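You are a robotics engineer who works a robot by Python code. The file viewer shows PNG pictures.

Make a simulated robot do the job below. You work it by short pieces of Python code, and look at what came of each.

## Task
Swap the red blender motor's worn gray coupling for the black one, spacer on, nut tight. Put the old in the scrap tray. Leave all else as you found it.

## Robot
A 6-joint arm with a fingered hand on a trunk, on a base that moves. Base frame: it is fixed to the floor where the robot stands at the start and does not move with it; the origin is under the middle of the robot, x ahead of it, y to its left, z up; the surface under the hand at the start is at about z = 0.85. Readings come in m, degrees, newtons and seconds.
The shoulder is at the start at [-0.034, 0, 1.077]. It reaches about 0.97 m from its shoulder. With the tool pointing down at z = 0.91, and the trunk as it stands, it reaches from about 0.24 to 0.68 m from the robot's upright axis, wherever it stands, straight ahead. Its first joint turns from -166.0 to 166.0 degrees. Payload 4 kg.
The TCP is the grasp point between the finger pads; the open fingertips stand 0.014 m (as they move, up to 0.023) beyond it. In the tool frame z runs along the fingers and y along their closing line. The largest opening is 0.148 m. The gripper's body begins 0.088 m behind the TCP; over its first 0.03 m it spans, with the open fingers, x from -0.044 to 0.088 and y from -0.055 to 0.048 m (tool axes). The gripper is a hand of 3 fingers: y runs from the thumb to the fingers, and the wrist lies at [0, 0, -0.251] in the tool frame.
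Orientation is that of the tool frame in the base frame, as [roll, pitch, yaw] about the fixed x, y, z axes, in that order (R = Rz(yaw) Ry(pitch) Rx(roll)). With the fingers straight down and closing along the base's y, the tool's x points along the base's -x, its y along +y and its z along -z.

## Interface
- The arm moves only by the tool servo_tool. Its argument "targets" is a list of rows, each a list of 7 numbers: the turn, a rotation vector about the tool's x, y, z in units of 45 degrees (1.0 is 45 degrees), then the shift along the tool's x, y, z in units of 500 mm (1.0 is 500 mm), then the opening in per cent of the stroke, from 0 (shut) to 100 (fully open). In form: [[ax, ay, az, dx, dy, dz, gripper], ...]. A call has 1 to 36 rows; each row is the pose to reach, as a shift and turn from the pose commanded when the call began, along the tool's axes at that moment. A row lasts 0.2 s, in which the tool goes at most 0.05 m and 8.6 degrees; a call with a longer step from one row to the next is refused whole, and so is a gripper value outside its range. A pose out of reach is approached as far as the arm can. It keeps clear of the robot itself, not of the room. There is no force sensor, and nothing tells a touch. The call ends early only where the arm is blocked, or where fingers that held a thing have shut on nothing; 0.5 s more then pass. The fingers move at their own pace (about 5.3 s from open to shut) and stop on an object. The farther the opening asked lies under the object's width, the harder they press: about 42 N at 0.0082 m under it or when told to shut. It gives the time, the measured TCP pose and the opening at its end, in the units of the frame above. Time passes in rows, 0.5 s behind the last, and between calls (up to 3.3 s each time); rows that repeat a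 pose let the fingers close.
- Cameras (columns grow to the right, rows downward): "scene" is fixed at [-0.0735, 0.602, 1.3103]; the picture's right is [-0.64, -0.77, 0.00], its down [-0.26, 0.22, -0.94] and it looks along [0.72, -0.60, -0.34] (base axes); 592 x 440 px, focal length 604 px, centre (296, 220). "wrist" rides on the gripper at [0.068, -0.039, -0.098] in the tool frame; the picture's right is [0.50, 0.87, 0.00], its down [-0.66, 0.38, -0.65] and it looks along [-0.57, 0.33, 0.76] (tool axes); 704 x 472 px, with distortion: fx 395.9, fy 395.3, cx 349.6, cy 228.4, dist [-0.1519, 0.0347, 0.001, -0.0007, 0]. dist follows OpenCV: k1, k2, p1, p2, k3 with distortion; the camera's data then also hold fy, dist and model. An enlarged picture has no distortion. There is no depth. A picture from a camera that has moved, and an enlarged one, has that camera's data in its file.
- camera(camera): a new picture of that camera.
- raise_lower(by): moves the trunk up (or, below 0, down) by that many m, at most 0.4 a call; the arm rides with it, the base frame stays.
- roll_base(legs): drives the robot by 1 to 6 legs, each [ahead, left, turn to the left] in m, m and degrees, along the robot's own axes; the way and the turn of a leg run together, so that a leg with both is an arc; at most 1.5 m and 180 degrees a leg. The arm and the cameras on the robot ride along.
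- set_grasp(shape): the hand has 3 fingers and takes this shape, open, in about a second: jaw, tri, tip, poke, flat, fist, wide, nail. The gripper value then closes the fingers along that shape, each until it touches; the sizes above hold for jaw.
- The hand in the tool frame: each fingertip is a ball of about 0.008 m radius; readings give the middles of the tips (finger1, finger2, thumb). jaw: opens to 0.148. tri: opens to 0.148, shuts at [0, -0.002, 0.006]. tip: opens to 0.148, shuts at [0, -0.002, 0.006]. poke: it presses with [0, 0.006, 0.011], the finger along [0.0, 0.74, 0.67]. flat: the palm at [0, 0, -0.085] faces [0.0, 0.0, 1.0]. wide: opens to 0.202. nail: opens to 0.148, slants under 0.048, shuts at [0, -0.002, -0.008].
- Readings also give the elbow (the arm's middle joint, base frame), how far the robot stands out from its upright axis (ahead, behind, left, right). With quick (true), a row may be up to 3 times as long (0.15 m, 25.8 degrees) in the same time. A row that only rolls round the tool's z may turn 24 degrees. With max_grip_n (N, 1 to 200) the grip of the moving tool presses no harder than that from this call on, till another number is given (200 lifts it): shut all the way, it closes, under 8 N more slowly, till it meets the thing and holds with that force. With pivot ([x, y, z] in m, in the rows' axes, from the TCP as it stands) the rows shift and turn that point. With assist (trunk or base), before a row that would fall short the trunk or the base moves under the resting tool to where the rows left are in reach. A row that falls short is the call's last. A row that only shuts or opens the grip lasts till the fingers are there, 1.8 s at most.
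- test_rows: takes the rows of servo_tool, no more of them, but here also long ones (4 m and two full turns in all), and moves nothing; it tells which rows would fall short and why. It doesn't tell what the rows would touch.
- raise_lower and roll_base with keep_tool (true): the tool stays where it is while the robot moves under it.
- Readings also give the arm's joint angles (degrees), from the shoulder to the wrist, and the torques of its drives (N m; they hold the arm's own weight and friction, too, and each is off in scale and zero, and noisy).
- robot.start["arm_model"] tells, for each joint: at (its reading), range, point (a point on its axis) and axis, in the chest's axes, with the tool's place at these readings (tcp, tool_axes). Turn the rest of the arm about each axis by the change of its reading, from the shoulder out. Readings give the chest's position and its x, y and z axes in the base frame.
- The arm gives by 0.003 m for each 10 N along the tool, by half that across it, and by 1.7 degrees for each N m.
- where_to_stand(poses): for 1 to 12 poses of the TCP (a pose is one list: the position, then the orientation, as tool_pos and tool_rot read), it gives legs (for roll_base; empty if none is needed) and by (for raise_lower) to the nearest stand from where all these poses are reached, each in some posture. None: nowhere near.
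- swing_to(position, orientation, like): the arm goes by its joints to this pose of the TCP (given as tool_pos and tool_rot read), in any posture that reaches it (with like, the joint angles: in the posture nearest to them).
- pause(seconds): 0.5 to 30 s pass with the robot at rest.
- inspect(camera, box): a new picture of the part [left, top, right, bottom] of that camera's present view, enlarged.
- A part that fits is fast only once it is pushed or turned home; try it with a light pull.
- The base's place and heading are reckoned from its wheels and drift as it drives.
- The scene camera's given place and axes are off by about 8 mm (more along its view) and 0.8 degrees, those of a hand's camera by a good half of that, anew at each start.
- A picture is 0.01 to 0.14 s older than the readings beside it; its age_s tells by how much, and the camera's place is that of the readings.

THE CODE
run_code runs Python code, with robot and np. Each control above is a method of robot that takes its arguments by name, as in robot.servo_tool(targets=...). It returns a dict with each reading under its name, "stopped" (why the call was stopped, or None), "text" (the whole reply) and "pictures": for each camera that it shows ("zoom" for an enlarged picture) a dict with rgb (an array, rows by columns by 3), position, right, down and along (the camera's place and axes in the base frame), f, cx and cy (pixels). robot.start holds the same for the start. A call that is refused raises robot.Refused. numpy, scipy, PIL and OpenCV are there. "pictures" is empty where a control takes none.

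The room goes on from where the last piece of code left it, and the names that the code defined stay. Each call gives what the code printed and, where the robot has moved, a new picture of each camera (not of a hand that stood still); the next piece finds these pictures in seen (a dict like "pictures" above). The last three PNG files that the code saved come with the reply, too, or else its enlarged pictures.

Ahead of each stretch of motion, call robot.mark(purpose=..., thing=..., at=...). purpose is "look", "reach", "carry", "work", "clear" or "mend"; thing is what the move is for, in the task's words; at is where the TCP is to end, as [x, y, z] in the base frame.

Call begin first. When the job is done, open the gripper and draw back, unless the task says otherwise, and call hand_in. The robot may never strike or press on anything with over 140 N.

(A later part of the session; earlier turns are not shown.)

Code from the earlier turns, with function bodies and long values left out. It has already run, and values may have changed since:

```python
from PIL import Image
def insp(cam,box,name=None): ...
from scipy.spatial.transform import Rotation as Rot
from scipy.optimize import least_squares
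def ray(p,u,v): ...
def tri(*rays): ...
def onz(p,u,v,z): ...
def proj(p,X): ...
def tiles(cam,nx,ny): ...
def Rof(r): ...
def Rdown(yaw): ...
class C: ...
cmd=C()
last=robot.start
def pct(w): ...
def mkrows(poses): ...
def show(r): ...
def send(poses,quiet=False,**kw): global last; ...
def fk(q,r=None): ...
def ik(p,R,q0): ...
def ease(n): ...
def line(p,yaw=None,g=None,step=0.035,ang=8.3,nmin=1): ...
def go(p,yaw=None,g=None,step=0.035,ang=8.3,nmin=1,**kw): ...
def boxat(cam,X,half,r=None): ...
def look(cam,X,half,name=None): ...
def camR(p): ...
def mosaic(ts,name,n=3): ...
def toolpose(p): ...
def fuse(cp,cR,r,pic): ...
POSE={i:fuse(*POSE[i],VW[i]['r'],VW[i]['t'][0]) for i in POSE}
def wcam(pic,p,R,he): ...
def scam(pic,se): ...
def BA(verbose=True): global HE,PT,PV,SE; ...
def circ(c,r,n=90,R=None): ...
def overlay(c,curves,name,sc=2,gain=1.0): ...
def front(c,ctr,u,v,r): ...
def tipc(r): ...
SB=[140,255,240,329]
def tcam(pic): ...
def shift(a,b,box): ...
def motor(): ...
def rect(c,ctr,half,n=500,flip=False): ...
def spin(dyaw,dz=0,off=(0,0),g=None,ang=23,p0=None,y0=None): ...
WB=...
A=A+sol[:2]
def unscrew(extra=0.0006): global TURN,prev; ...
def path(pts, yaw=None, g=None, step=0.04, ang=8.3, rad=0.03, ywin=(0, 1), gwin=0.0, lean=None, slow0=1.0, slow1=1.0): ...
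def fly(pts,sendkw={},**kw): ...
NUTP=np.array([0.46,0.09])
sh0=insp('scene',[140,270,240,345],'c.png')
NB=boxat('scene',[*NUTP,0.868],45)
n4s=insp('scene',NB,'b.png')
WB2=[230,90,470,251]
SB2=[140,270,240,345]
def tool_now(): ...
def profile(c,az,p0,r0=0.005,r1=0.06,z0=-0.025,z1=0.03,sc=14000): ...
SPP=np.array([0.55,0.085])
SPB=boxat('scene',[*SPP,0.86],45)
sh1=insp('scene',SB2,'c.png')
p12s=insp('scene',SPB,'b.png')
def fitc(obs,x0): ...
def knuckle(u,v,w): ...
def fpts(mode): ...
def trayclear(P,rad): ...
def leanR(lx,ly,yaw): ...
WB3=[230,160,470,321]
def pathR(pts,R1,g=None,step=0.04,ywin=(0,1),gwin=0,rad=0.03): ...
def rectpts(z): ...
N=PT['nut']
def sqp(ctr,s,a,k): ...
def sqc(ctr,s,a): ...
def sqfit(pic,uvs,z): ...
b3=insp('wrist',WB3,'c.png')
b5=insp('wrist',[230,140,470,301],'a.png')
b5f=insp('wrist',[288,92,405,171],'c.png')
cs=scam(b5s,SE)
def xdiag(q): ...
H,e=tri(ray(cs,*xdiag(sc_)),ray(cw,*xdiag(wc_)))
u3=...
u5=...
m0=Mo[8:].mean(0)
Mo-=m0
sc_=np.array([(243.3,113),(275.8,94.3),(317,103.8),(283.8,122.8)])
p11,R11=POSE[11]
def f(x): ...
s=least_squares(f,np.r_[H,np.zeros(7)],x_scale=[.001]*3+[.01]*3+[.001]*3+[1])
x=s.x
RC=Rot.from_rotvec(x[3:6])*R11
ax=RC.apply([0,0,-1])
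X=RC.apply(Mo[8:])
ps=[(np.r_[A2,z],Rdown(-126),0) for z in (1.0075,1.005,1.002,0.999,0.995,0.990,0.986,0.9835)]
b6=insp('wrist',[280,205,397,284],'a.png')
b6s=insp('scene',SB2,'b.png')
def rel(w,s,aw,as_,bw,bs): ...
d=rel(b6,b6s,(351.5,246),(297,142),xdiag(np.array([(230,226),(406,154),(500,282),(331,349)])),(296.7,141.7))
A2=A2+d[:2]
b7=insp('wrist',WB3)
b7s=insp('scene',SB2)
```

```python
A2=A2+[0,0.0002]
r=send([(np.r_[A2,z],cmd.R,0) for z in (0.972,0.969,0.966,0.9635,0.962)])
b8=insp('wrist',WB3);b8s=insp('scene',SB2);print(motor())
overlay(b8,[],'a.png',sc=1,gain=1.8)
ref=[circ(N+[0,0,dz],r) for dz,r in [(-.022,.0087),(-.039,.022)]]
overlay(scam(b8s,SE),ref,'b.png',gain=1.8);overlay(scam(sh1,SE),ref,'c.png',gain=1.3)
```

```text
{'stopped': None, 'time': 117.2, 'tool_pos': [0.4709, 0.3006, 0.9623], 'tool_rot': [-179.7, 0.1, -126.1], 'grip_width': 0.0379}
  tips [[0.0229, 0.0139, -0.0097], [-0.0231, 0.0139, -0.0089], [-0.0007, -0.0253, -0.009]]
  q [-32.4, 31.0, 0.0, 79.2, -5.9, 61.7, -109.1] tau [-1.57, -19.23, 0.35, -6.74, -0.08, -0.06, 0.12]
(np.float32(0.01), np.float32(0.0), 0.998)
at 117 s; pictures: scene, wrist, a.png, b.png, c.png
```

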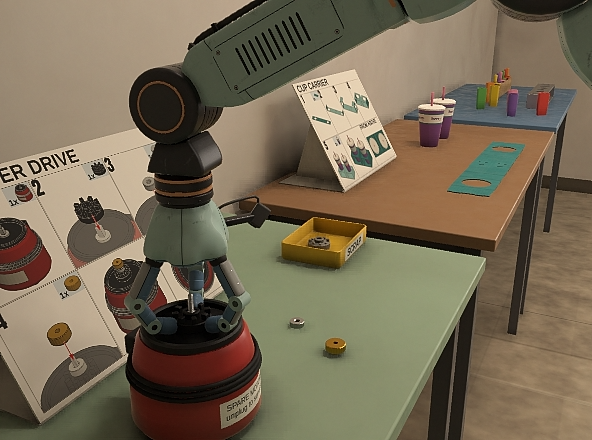

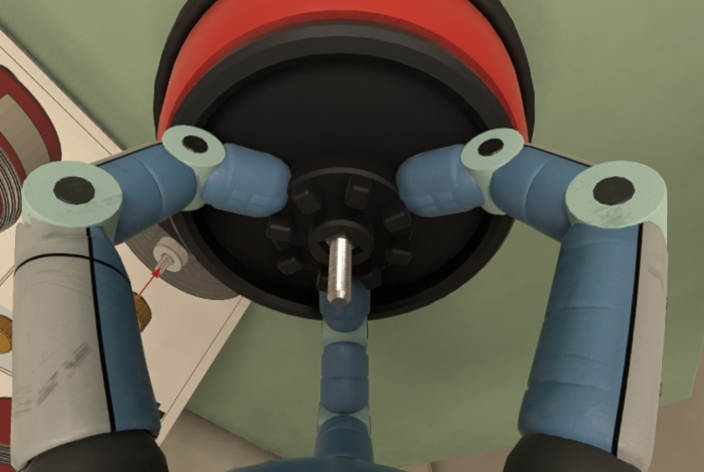

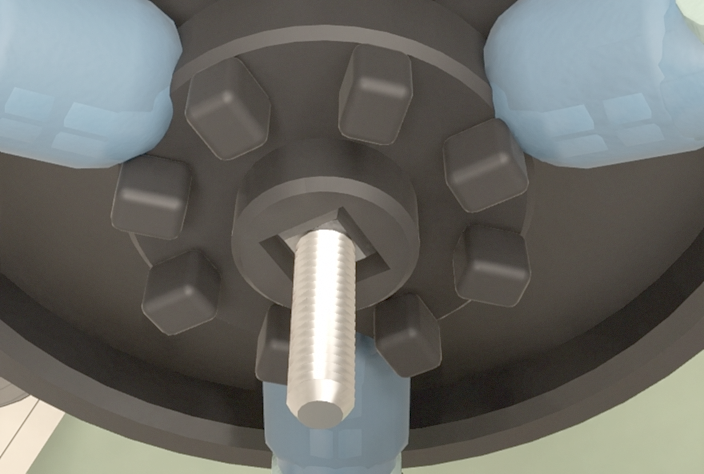

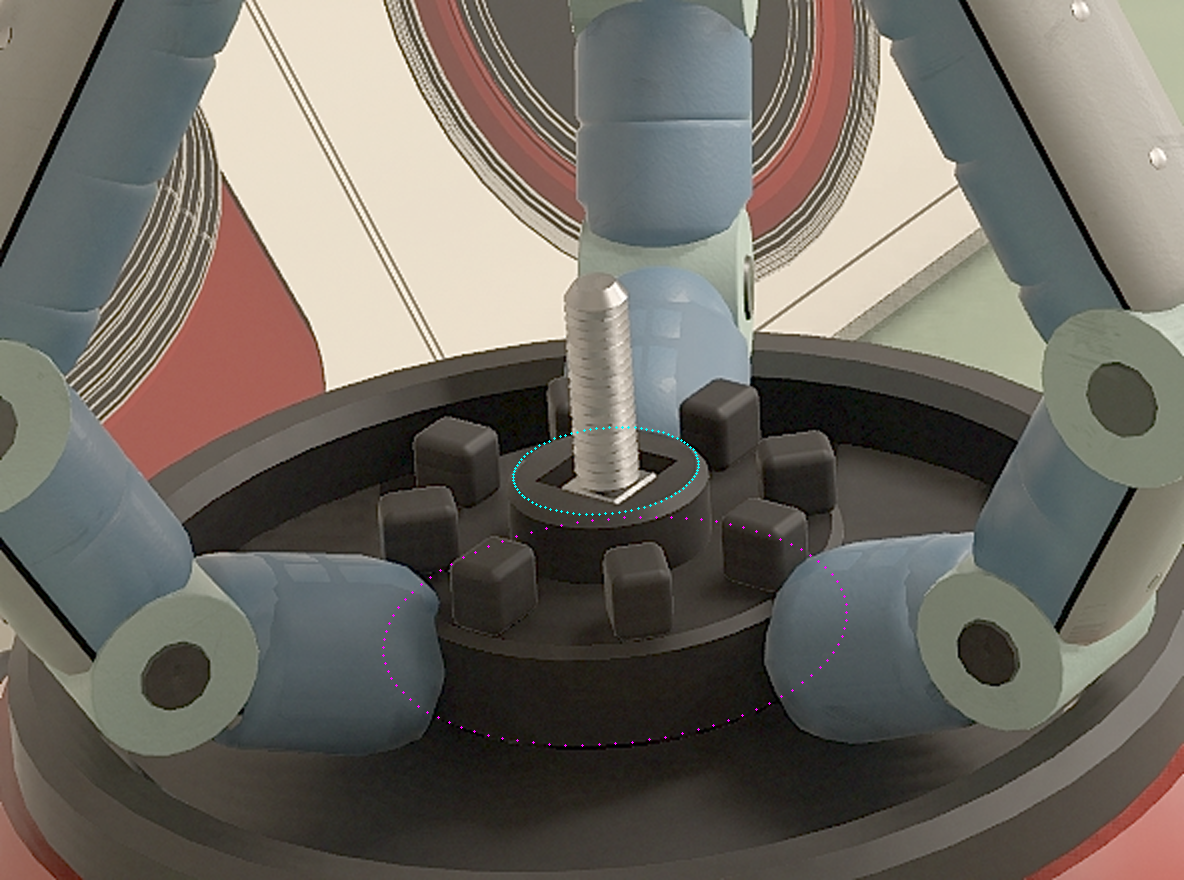

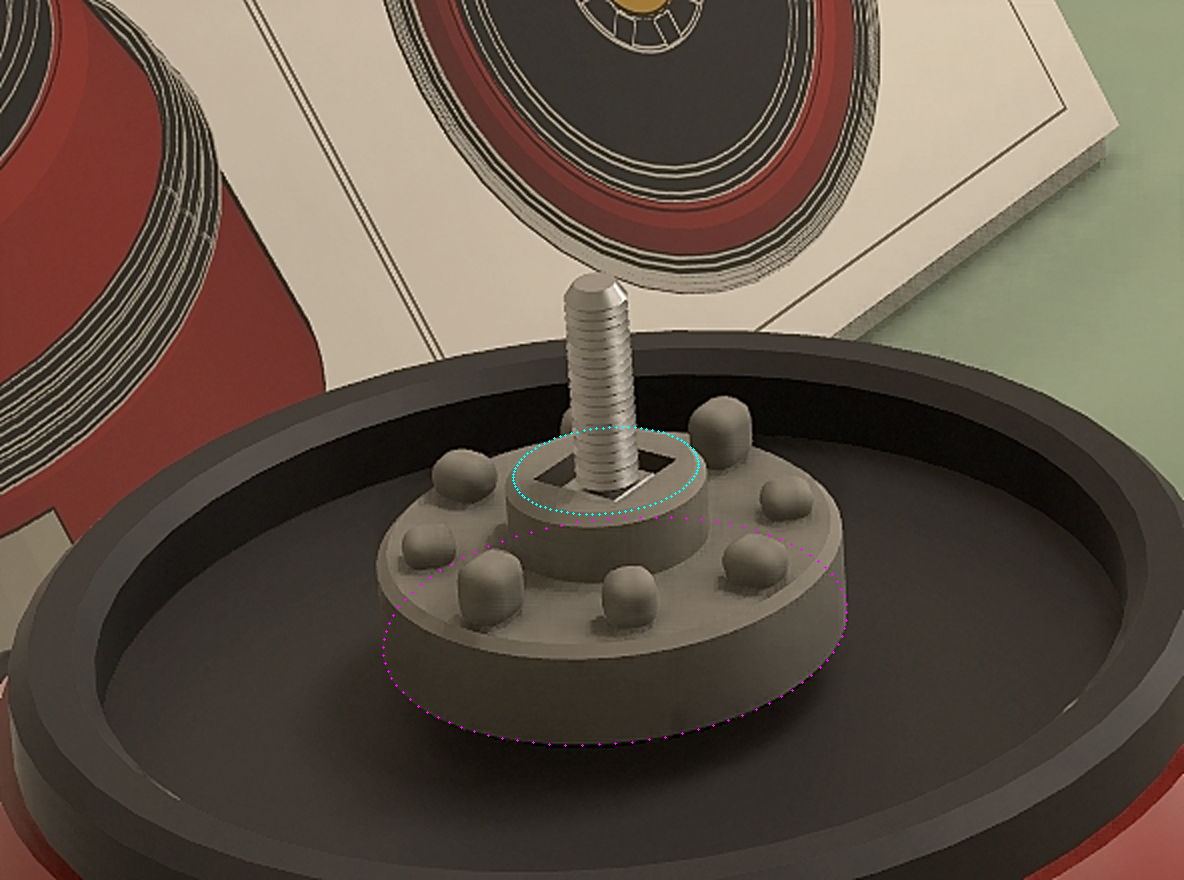

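```python
robot.mark(purpose='clear',thing='black coupling',at=[*A2,1.03])
r=send([(cmd.p,cmd.R,pct(0.0478))],quiet=True);print(r['grip_width'],r['joint torques'])
chk=insp('scene',SPB);print('spacer still there',shift(p12s,chk,(265,205,365,290)))
robot.mark(purpose='reach',thing='spacer',at=[*SPP,0.8502])
r=fly([[*A2,1.05],[0.535,0.14,1.03],[*SPP,0.95],[*SPP,0.868]],yaw=-135,ywin=(0.3,0.9),g=pct(0.030),gwin=0.35,step=0.04)
e1_=insp('wrist',WB,'a.png');e1s=insp('scene',SPB,'b.png');sh3=insp('scene',SB2);overlay(scam(sh3,SE),ref,'c.png',sc=1,gain=1.6)
```

```text
0.0481 [-1.48, -19.8, 0.47, -6.72, -0.21, -0.23, 0.13]
spacer still there (np.float32(-0.05), np.float32(-0.14), 0.784)
{'stopped': None, 'time': 121.8, 'tool_pos': [0.5507, 0.0832, 0.8672], 'tool_rot': [-180.0, 0.0, -135.2], 'grip_width': 0.0302}
  tips [[0.02, 0.0113, -0.0094], [-0.0204, 0.0112, -0.0089], [0.0001, -0.0227, -0.0077]]
  q [-8.4, 37.4, 0.0, 82.3, -1.8, 50.9, -125.4] tau [-0.43, -22.44, 0.26, -6.44, -0.05, -0.27, 0.12]
at 122 s; pictures: scene, wrist, a.png, b.png, c.png
```

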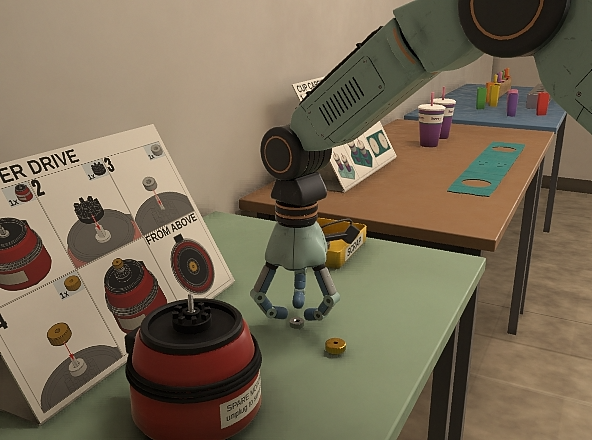

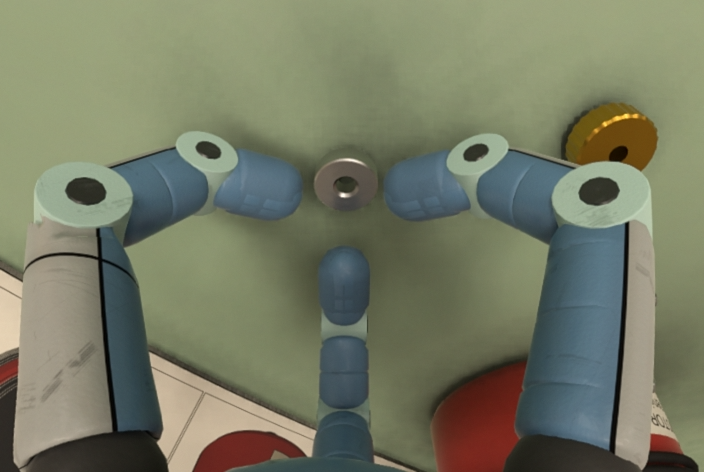

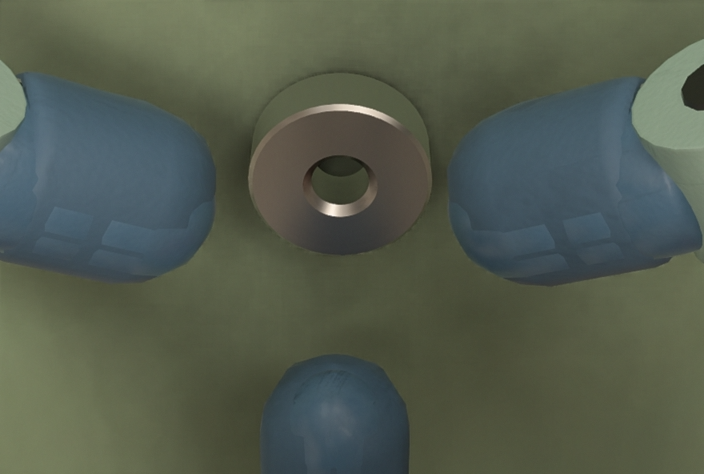

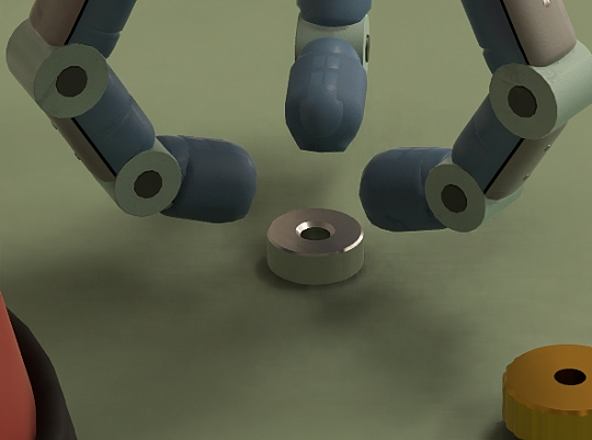

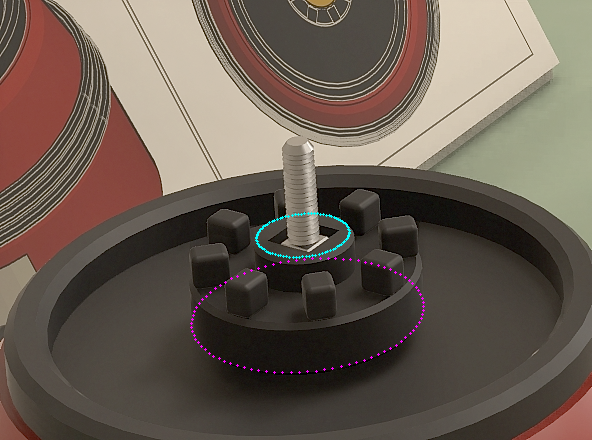

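```python
SP2=SPP+[-0.0003,-0.0002]
ps=[(np.r_[SP2,z],cmd.R,cmd.g) for z in (0.864,0.858,0.853,0.8495)];ps+=[(ps[-1][0],cmd.R,0)]*2
r=send(ps,max_grip_n=5);print(tipc(r));e2_=insp('wrist',WB,'c.png')
robot.mark(purpose='carry',thing='spacer',at=[*A,0.982])
r=send([(np.r_[SP2,z],cmd.R,0) for z in (0.852,0.856)]);print(tipc(r))
e3=insp('wrist',WB,'a.png');e3s=insp('scene',SPB,'b.png')
```

```text
{'stopped': None, 'time': 124.1, 'tool_pos': [0.5501, 0.085, 0.8482], 'tool_rot': [-179.9, 0.1, -135.2], 'grip_width': 0.0189}
  tips [[0.0152, 0.008, -0.0094], [-0.0134, 0.0088, -0.0078], [0.0008, -0.0171, -0.0088]]
  q [-8.4, 38.9, 0.0, 82.7, -1.9, 48.9, -125.3] tau [-0.44, -20.91, 0.59, -6.47, -0.08, -0.09, 0.09]
(array([ 0.6556, -0.3365, 16.7641]), np.float64(-8.666666666666668))
{'stopped': None, 'time': 124.9, 'tool_pos': [0.5501, 0.0844, 0.8545], 'tool_rot': [-179.9, 0.1, -135.2], 'grip_width': 0.0186}
  tips [[0.0143, 0.0078, -0.008], [-0.0138, 0.0084, -0.0081], [0.0008, -0.0171, -0.0088]]
  q [-8.4, 38.3, 0.0, 82.7, -1.9, 49.4, -125.3] tau [-0.68, -22.12, 0.11, -6.72, -0.04, -0.12, 0.11]
(array([ 0.0644, -0.5916, 16.5248]), np.float64(-8.3))
at 125 s; pictures: scene, wrist, c.png, a.png, b.png
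```

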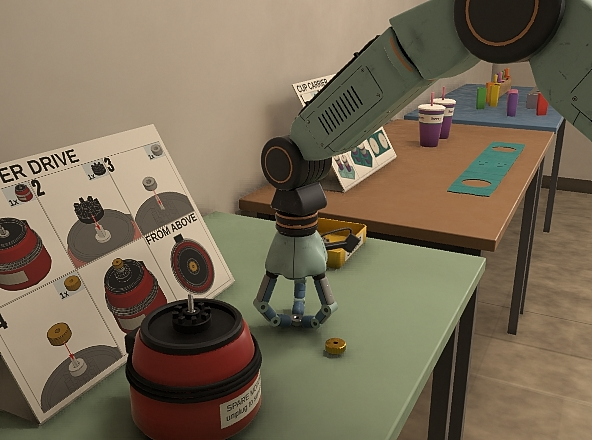

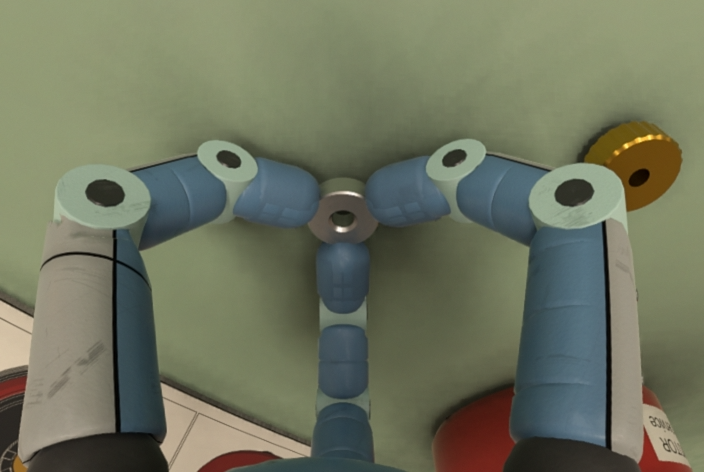

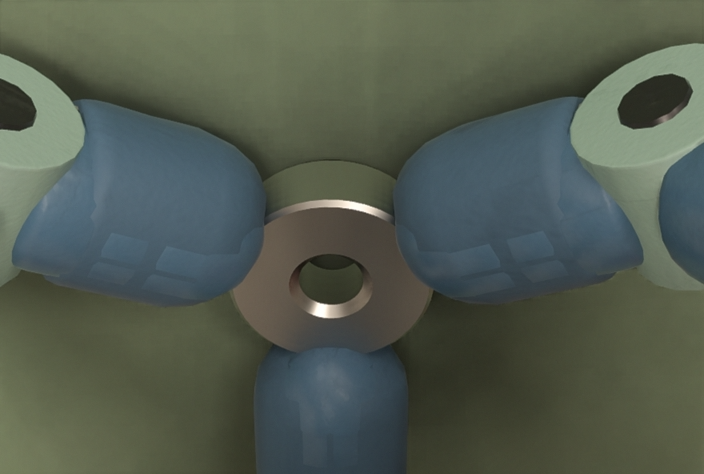

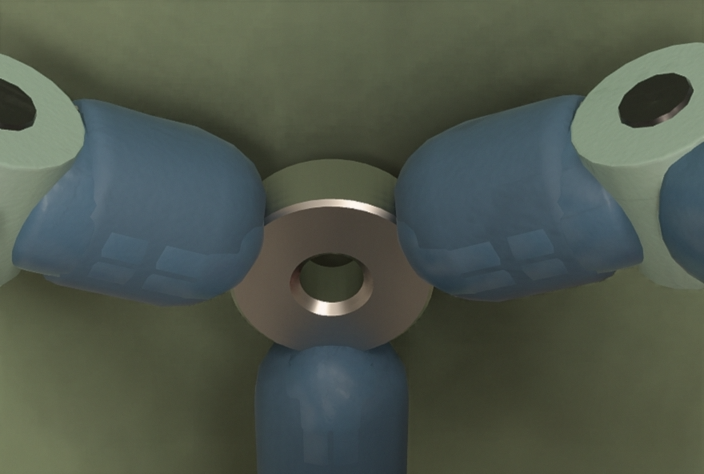

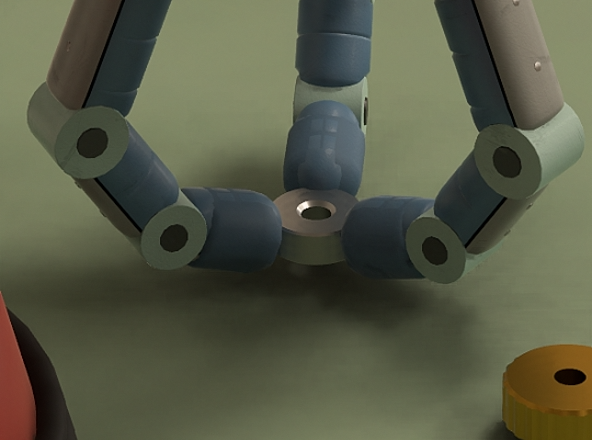

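```python
r=fly([[*SP2,0.95],[0.533,0.15,1.04],[*A,1.045],[*A,1.014]],yaw=-133,step=0.028)
e4=insp('wrist',WB,'a.png');e4s=insp('scene',SB,'b.png');POSE[12]=fuse(cmd.p,cmd.R,r,e4);print(motor())
```

```text
{'stopped': None, 'time': 129.5, 'tool_pos': [0.4717, 0.3044, 1.0142], 'tool_rot': [-179.8, 0.1, -133.3], 'grip_width': 0.0185}
  tips [[0.0146, 0.0083, -0.0088], [-0.0139, 0.0081, -0.0101], [-0.0006, -0.018, -0.0077]]
  q [-32.9, 28.5, 0.0, 74.8, -5.6, 68.6, -102.1] tau [-1.78, -20.29, 0.34, -7.51, -0.03, -0.2, 0.1]
(np.float32(0.01), np.float32(0.0), 0.998)
at 129 s; pictures: scene, wrist, a.png, b.png
```

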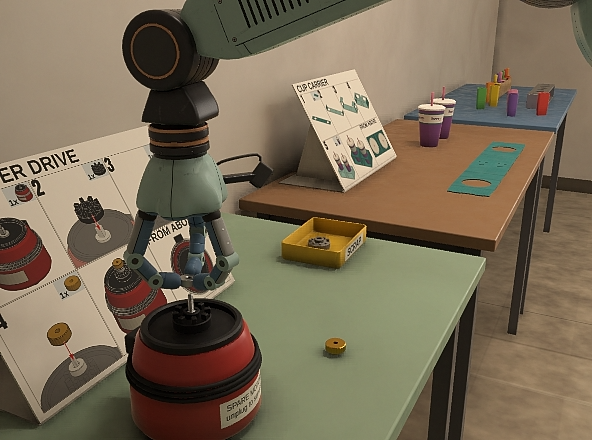

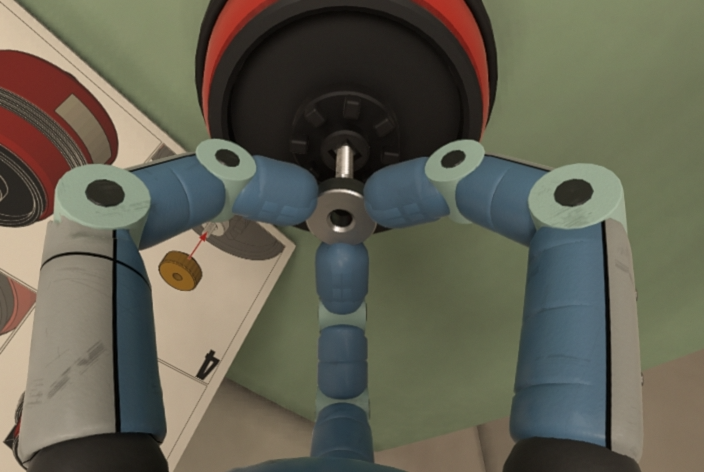

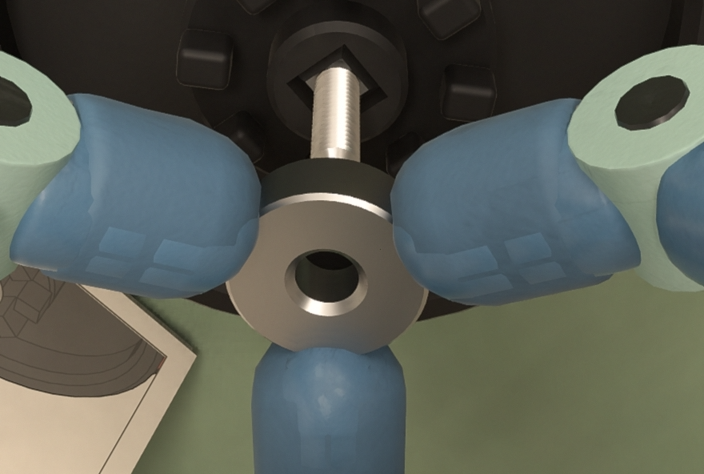

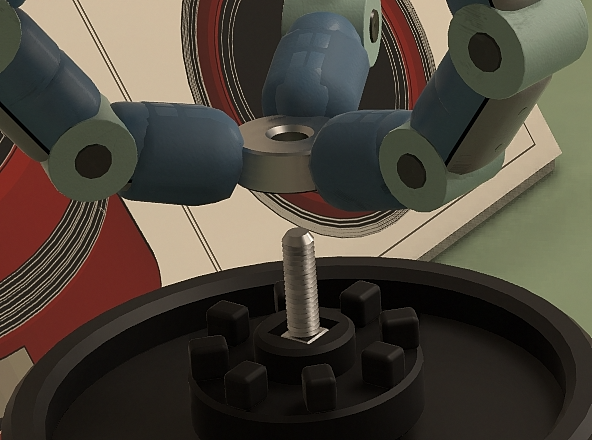

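```python
from scipy.ndimage import map_coordinates,gaussian_filter
def edgepts(c,P,win):
    im=gaussian_filter(np.sqrt(c['rgb'].astype(float)),(0.7,0.7,0));uv=proj(c,P);t=np.gradient(uv,axis=0);n=np.c_[t[:,1],-t[:,0]];n/=np.linalg.norm(n,axis=1)[:,None]
    s=np.arange(-win,win+.01,.25);out=[]
    for i in range(len(P)):
        q=uv[i]+s[:,None]*n[i];pr=np.array([map_coordinates(im[...,k],q.T[::-1],order=1) for k in range(3)])
        if (pr[2]>pr[0]+0.1).any() or pr.min()==0: continue
        g=np.linalg.norm(np.gradient(pr,axis=1),axis=0);j=g.argmax()
        if g[j]>0.1 and 0<j<len(s)-1: out.append((i,q[j],n[i]))
    return out
def arc(r,dz,a0,a1,n=50):
    t=np.radians(np.linspace(a0,a1,n));return np.c_[r*np.cos(t),r*np.sin(t),np.full(n,dz)]
def fitpose(items,c0,wins=(4,3,2)):
    x=np.r_[c0,0,0]
    tf=lambda x,P:x[:3]+Rot.from_rotvec([x[3],x[4],0]).apply(P)
    for w in wins:
        E=[(c,P,edgepts(c,tf(x,P),w)) for c,P in items]
        def f(x):
            res=[]
            for c,P,e in E:
                uv=proj(c,tf(x,P));res+=[(uv[i]-q)@n for i,q,n in e]
            return res
        s=least_squares(f,x,loss='soft_l1',f_scale=0.5,x_scale=[.001]*3+[.02]*2);x=s.x
    return x[:3],Rot.from_rotvec([x[3],x[4],0]),np.median(np.abs(s.fun)),len(s.fun)
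cs=scam(e4s,SE);p12_,R12=POSE[12]
TIP=ray(cs,297,233.5);TIP=TIP[0]+TIP[1]*(1.0025-TIP[0][2])/TIP[1][2];print('tip',TIP,N)
def tie(pic,pose,uv,X):
    p,R=pose;o,d=ray(wcam(pic,p,R,HE),*uv);v=X-o;return p+(v-d*(v@d)),R
pose=tie(e4,POSE[12],(336.5,87),np.r_[N[:2],0.9825]);print(pose[0]-p12_)
cw=wcam(e4,*pose,HE);H,e=tri(ray(cw,326,282),ray(cs,290,133));print(H-N,e)
items=[(cw,arc(.0044,0,0,360)),(cw,arc(.0105,0,0,360)),(cw,arc(.011,-.0075,200,310)),(cs,arc(.0044,0,0,360)),(cs,arc(.011,-.0075,90,210))]
c0,Rs,res,n=fitpose(items,H);ax=Rs.apply([0,0,1]);print((c0-N)*1000,ax,np.degrees(np.arccos(ax[2])),res,n,'bottom',(c0-ax*.008-N)*1000)
cur=[c0+Rs.apply(P) for c,P in items]
overlay(cw,cur[:3]+[sqc(np.r_[N[:2],0.9825],.0096,23)],'a.png',gain=1.3);overlay(cs,[cur[1]]+cur[3:],'b.png',gain=1.3)
```

```text
tip [0.4709 0.3027 1.0025] [0.4718 0.3023 1.0045]
[0.0003 0.0002 0.0002]
[ 0.0006 -0.0002  0.018 ] [6.52927072511434e-05, 6.529270725118589e-05]
[ 0.7156 -0.0086 18.114 ] [ 0.0433 -0.0566  0.9975] 4.0869547965028765 0.38904933526894303 181 bottom [ 0.3689  0.4441 10.1344]
at 129 s; pictures: a.png, b.png
```

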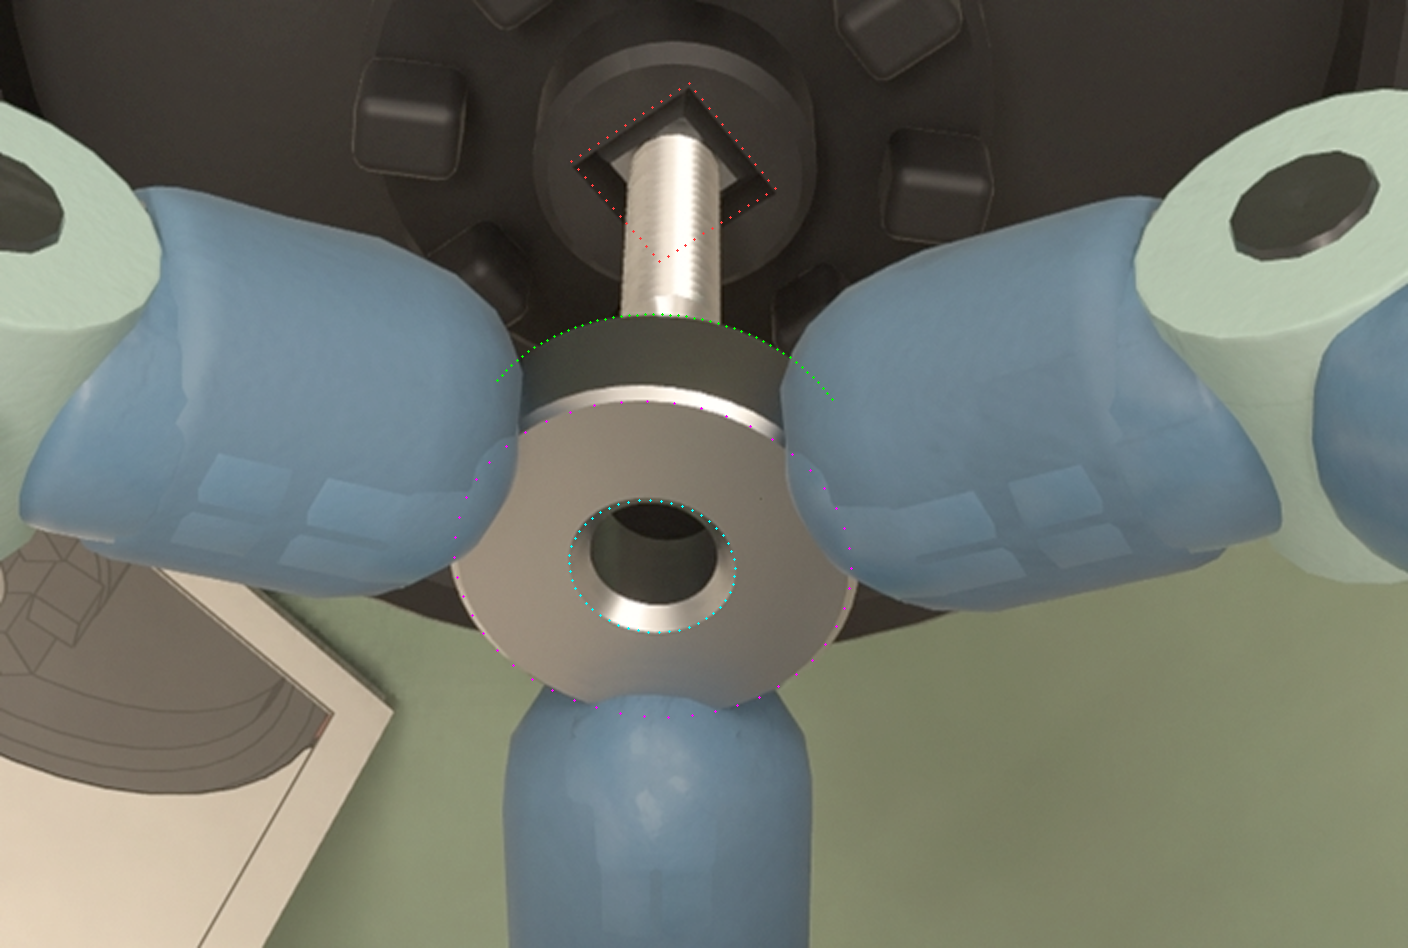

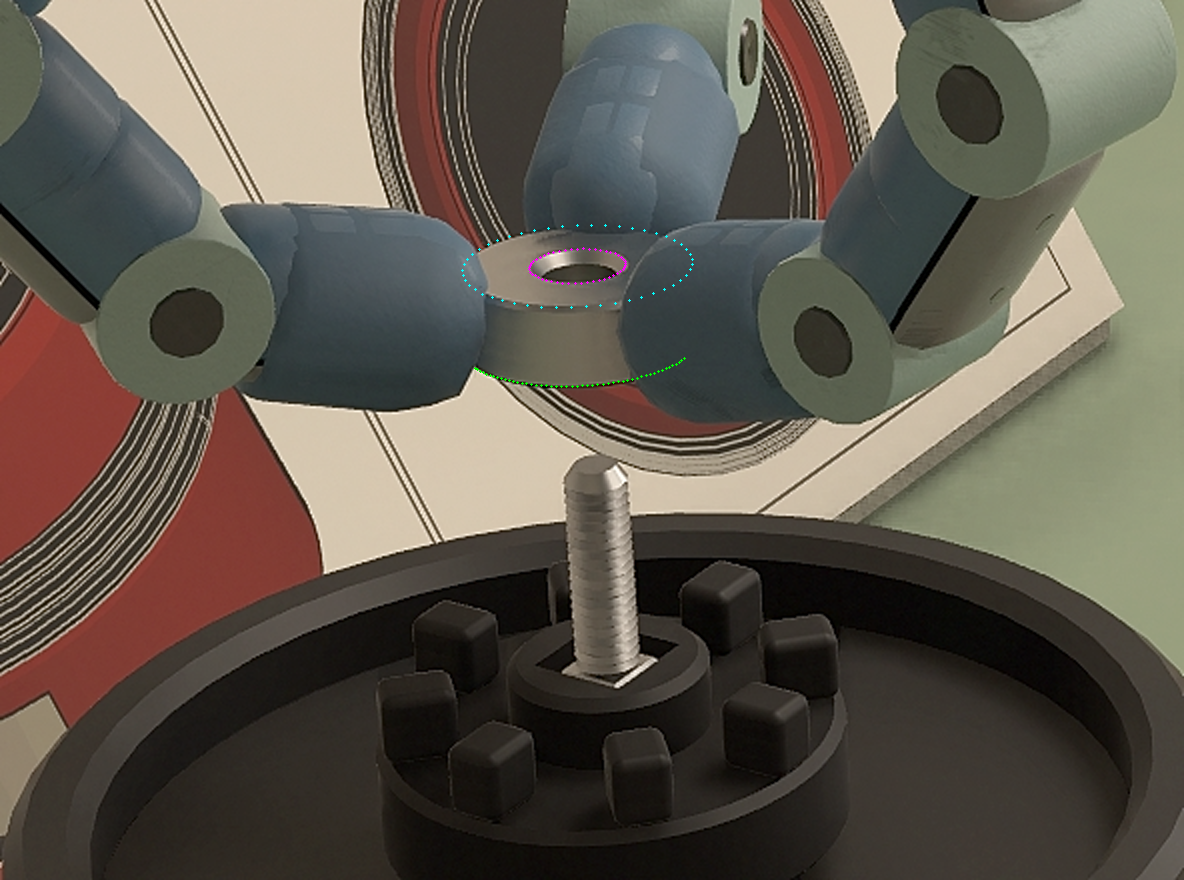

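```python
A3=A+[-0.0005,-0.0003]
robot.mark(purpose='carry',thing='spacer',at=[*A3,0.982])
r=send([(np.r_[A3,z],cmd.R,0) for z in (1.011,1.007,1.004,1.002,1.000,0.998,0.995,0.992)])
e5=insp('wrist',WB,'a.png');e5s=insp('scene',SB2,'b.png');print(motor())
```

```text
{'stopped': None, 'time': 131.6, 'tool_pos': [0.4709, 0.3023, 0.9906], 'tool_rot': [-179.8, 0.1, -133.3], 'grip_width': 0.0189}
  tips [[0.0146, 0.0083, -0.0088], [-0.0148, 0.0068, -0.0083], [0.0002, -0.0166, -0.0078]]
  q [-32.7, 29.4, 0.0, 77.1, -5.7, 65.5, -102.0] tau [-1.66, -20.13, 0.42, -7.19, 0.01, -0.18, 0.09]
(np.float32(0.01), np.float32(0.0), 0.998)
at 132 s; pictures: scene, wrist, a.png, b.png
```

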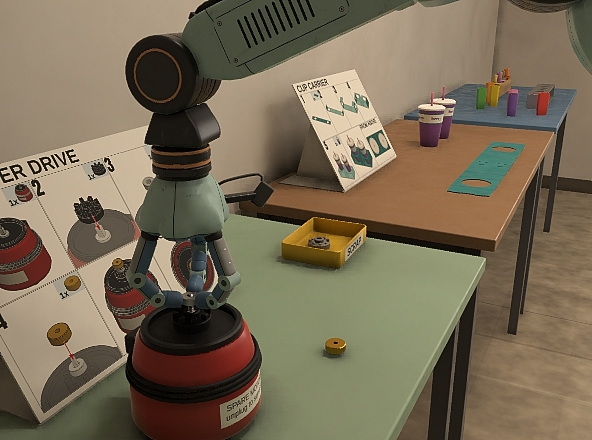

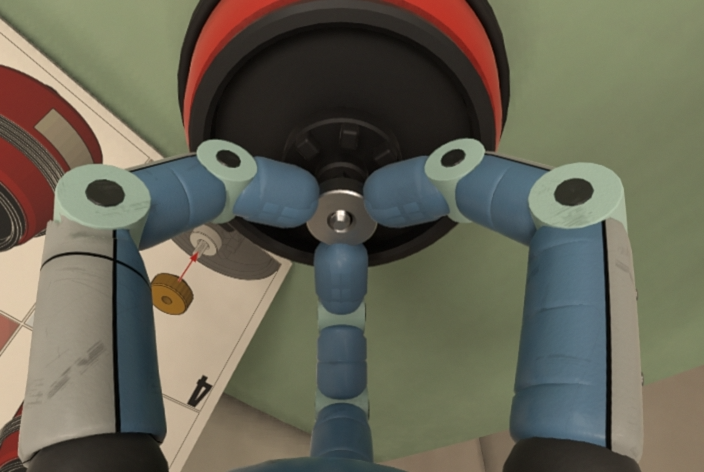

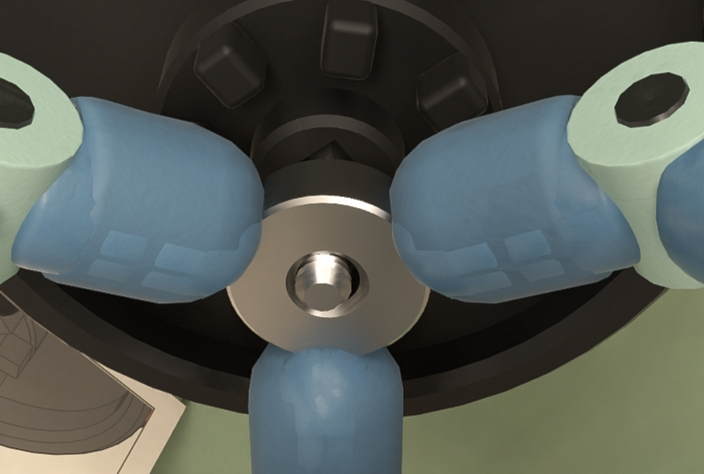

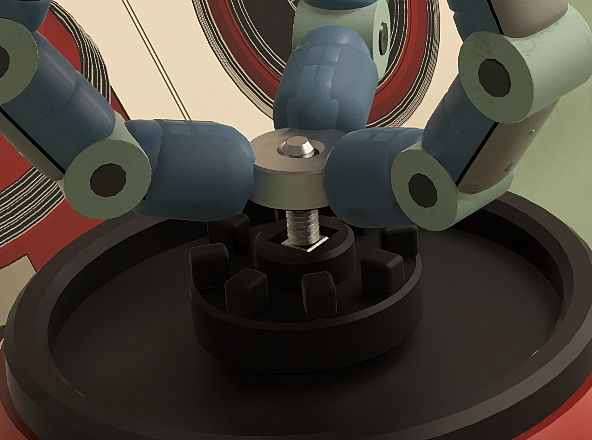

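```python
r=send([(np.r_[A3,z],cmd.R,0) for z in (0.989,0.9855,0.9826)])
robot.mark(purpose='clear',thing='spacer',at=[*A3,1.04])
ps=[(cmd.p,cmd.R,pct(0.032))]+line([*A3,1.04],g=pct(0.032),step=0.02,nmin=4)[0]
r=send(ps)
sh4=insp('scene',SB2);Image.fromarray(np.hstack([sh0['rgb'][100:400,150:450],sh4['rgb'][100:400,150:450]])).resize((1200,600)).save('a.png')
print(shift(sh0,sh4,(243,172,362,235)),'nut',shift(n4s,insp('scene',NB),(262,210,368,315)))
```

```text
{'stopped': None, 'time': 132.4, 'tool_pos': [0.471, 0.3029, 0.9832], 'tool_rot': [-179.8, 0.1, -133.3], 'grip_width': 0.0187}
  tips [[0.0146, 0.0083, -0.0088], [-0.0148, 0.0068, -0.0083], [0.0002, -0.0166, -0.0078]]
  q [-32.6, 29.9, 0.0, 77.7, -5.7, 64.3, -101.9] tau [-1.72, -20.75, 0.33, -7.14, -0.07, -0.22, 0.13]
{'stopped': None, 'time': 134.4, 'tool_pos': [0.4701, 0.3023, 1.0388], 'tool_rot': [-179.8, 0.2, -133.3], 'grip_width': 0.0324}
  tips [[0.0209, 0.0107, -0.0082], [-0.0205, 0.0115, -0.009], [0.0004, -0.0239, -0.0081]]
  q [-33.2, 27.2, 0.0, 72.8, -5.5, 71.9, -102.2] tau [-1.72, -19.25, 0.36, -7.96, -0.02, -0.1, 0.08]
(np.float32(1.1), np.float32(0.66), 0.905) nut (np.float32(0.04), np.float32(-0.0), 0.873)
at 134 s; pictures: scene, wrist, a.png
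```

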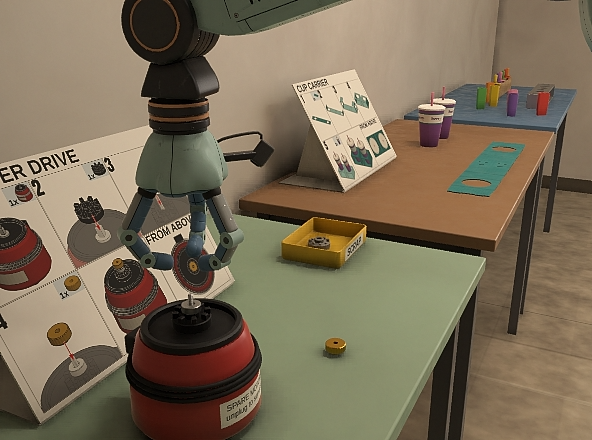

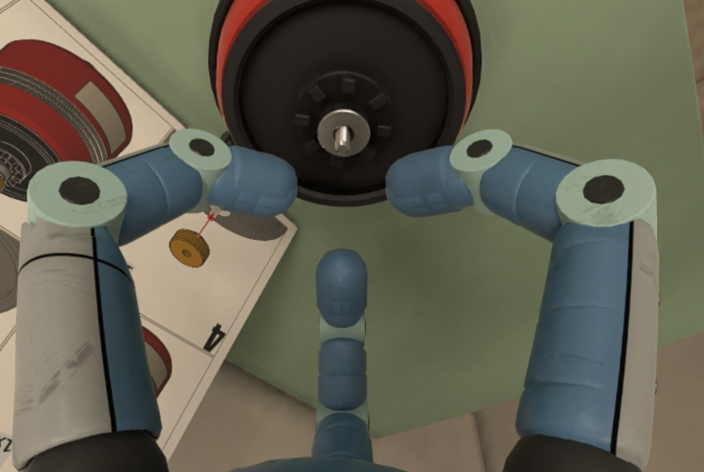

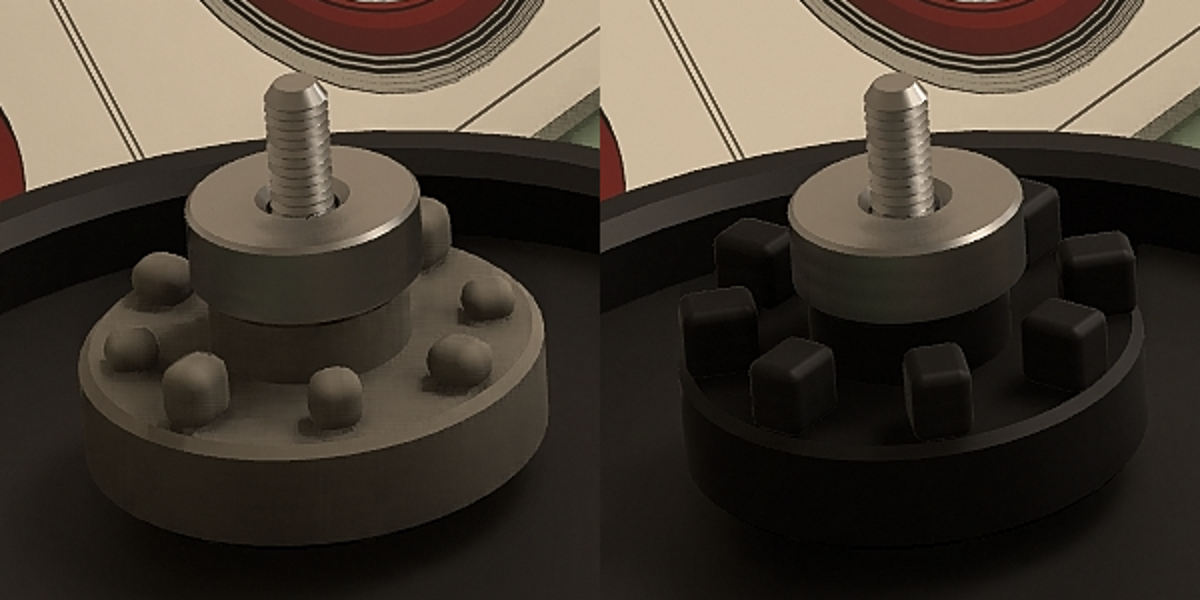

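```python
NP2=NUTP+[-0.0005,-0.0005]
robot.mark(purpose='reach',thing='nut',at=[*NP2,0.8658])
r=robot.set_grasp(shape='jaw');cmd.g=100
r=fly([[0.461,0.12,1.04],[*NP2,0.96],[*NP2,0.885]],yaw=-135,g=pct(0.040),step=0.03,rad=0.05)
u1=insp('wrist',WB,'a.png');u1s=insp('scene',NB,'b.png')
```

```text
{'stopped': None, 'time': 139.0, 'tool_pos': [0.4589, 0.0897, 0.8836], 'tool_rot': [180.0, -0.3, -135.3], 'grip_width': 0.0388}
  tips [[0.0235, 0.014, 0.0056], [-0.024, 0.0142, 0.0065], [0.0003, -0.0272, 0.0057]]
  q [-10.7, 24.8, 0.0, 103.6, -2.9, 42.2, -122.1] tau [-0.61, -18.76, 0.35, -5.94, -0.08, -0.25, 0.09]
at 139 s; pictures: scene, wrist, a.png, b.png
```

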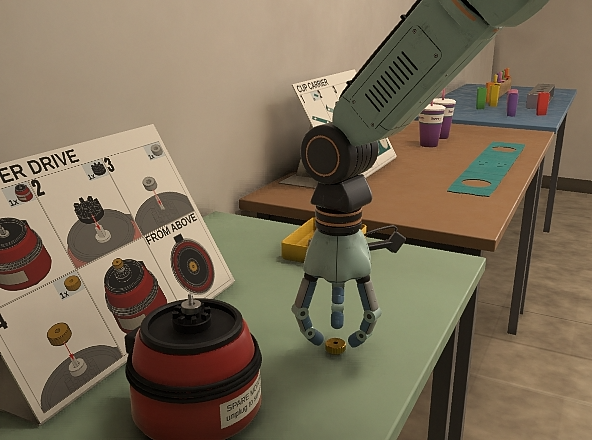

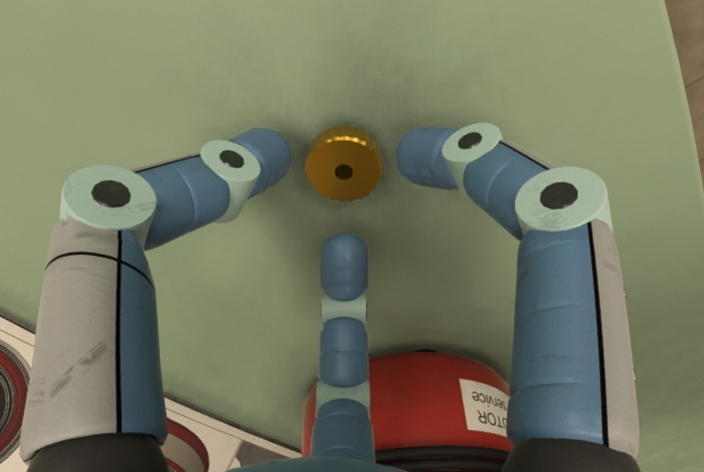

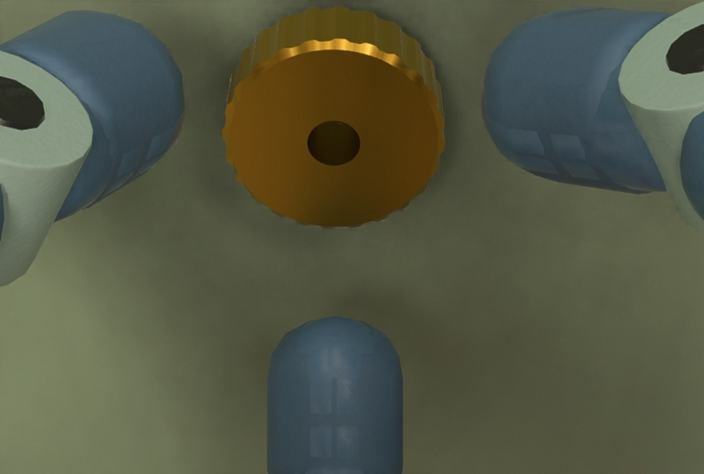

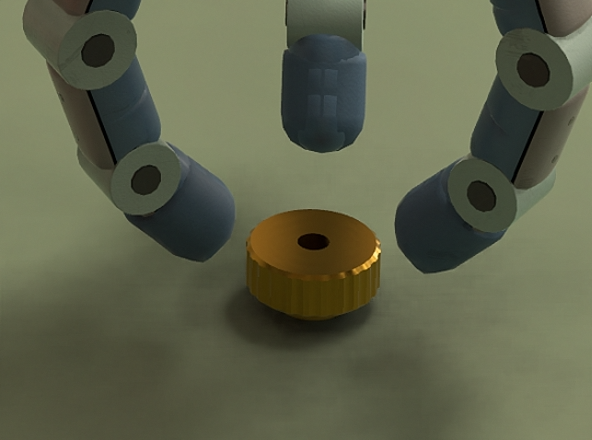

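```python
ps=[(np.r_[NP2,z],cmd.R,cmd.g) for z in (0.881,0.874,0.869,0.8657)];ps+=[(ps[-1][0],cmd.R,0)]
r=send(ps,max_grip_n=10);print(tipc(r))
u2=insp('wrist',WB,'a.png');u2s=insp('scene',NB,'b.png')
```

```text
{'stopped': None, 'time': 141.4, 'tool_pos': [0.4596, 0.0884, 0.8646], 'tool_rot': [180.0, -0.2, -135.2], 'grip_width': 0.0236}
  tips [[0.017, 0.0093, 0.0049], [-0.0165, 0.011, 0.0047], [0.0009, -0.0186, 0.0057]]
  q [-10.5, 26.8, 0.0, 104.0, -3.0, 39.8, -122.1] tau [-1.03, -18.19, 0.36, -5.67, -0.12, -0.26, 0.17]
(array([-0.2322,  0.6487, 19.2819]), np.float64(5.1000000000000005))
at 141 s; pictures: scene, wrist, a.png, b.png
```

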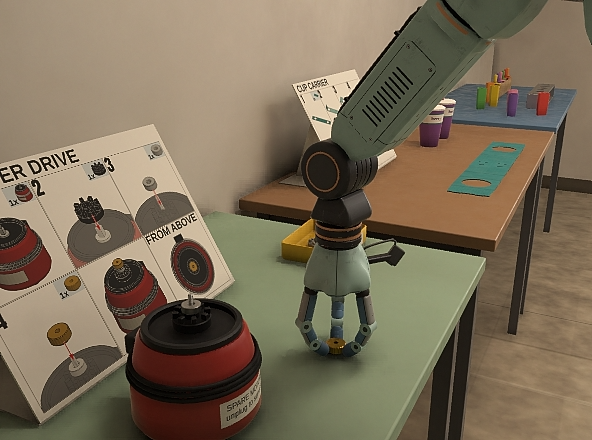

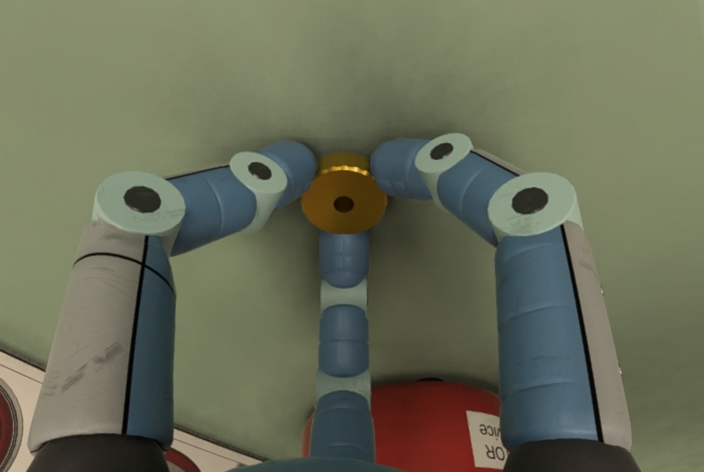

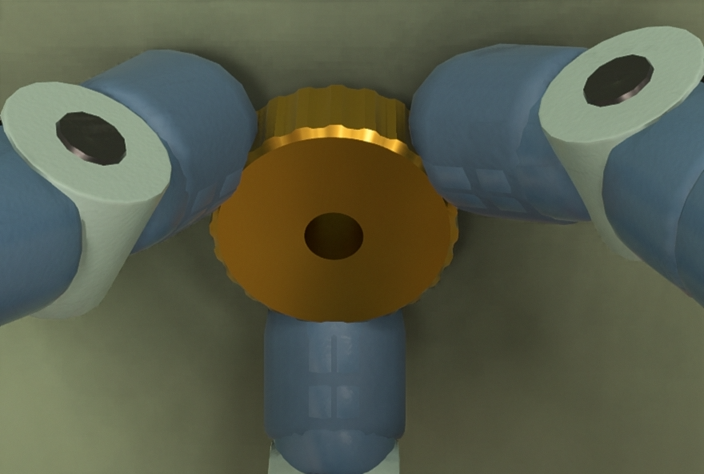

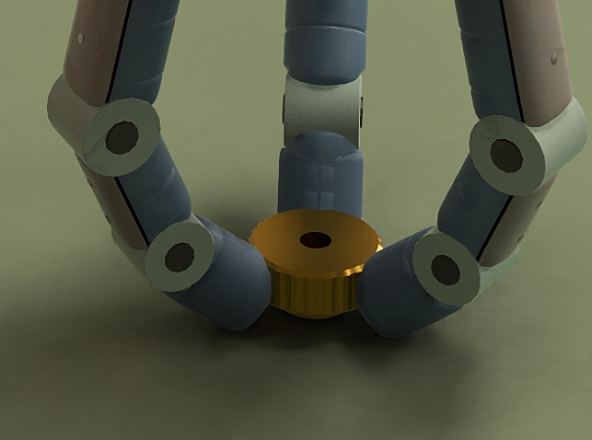

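```python
robot.mark(purpose='carry',thing='nut',at=[*A,1.009])
r=fly([[*NP2,0.96],[0.463,0.15,1.05],[*A,1.06],[*A,1.025]],yaw=-75,ywin=(0.25,0.95),step=0.035)
u3_=insp('wrist',WB2);u3s=insp('scene',SB);POSE[13]=fuse(cmd.p,cmd.R,r,u3_);print(motor())
overlay(u3_,[],'a.png',sc=1,gain=1.6);overlay(u3s,[],'b.png',sc=1,gain=1.2)
```

```text
{'stopped': None, 'time': 145.2, 'tool_pos': [0.4719, 0.3022, 1.0239], 'tool_rot': [179.8, -0.1, -74.9], 'grip_width': 0.0236}
  tips [[0.0164, 0.0091, 0.005], [-0.0167, 0.0093, 0.0051], [0.0007, -0.019, 0.0055]]
  q [-33.0, 28.2, 0.0, 73.5, -5.4, 70.5, -160.6] tau [-1.44, -20.34, 0.48, -7.71, 0.03, -0.22, 0.09]
(np.float32(0.01), np.float32(0.0), 0.998)
at 145 s; pictures: scene, wrist, a.png, b.png
```

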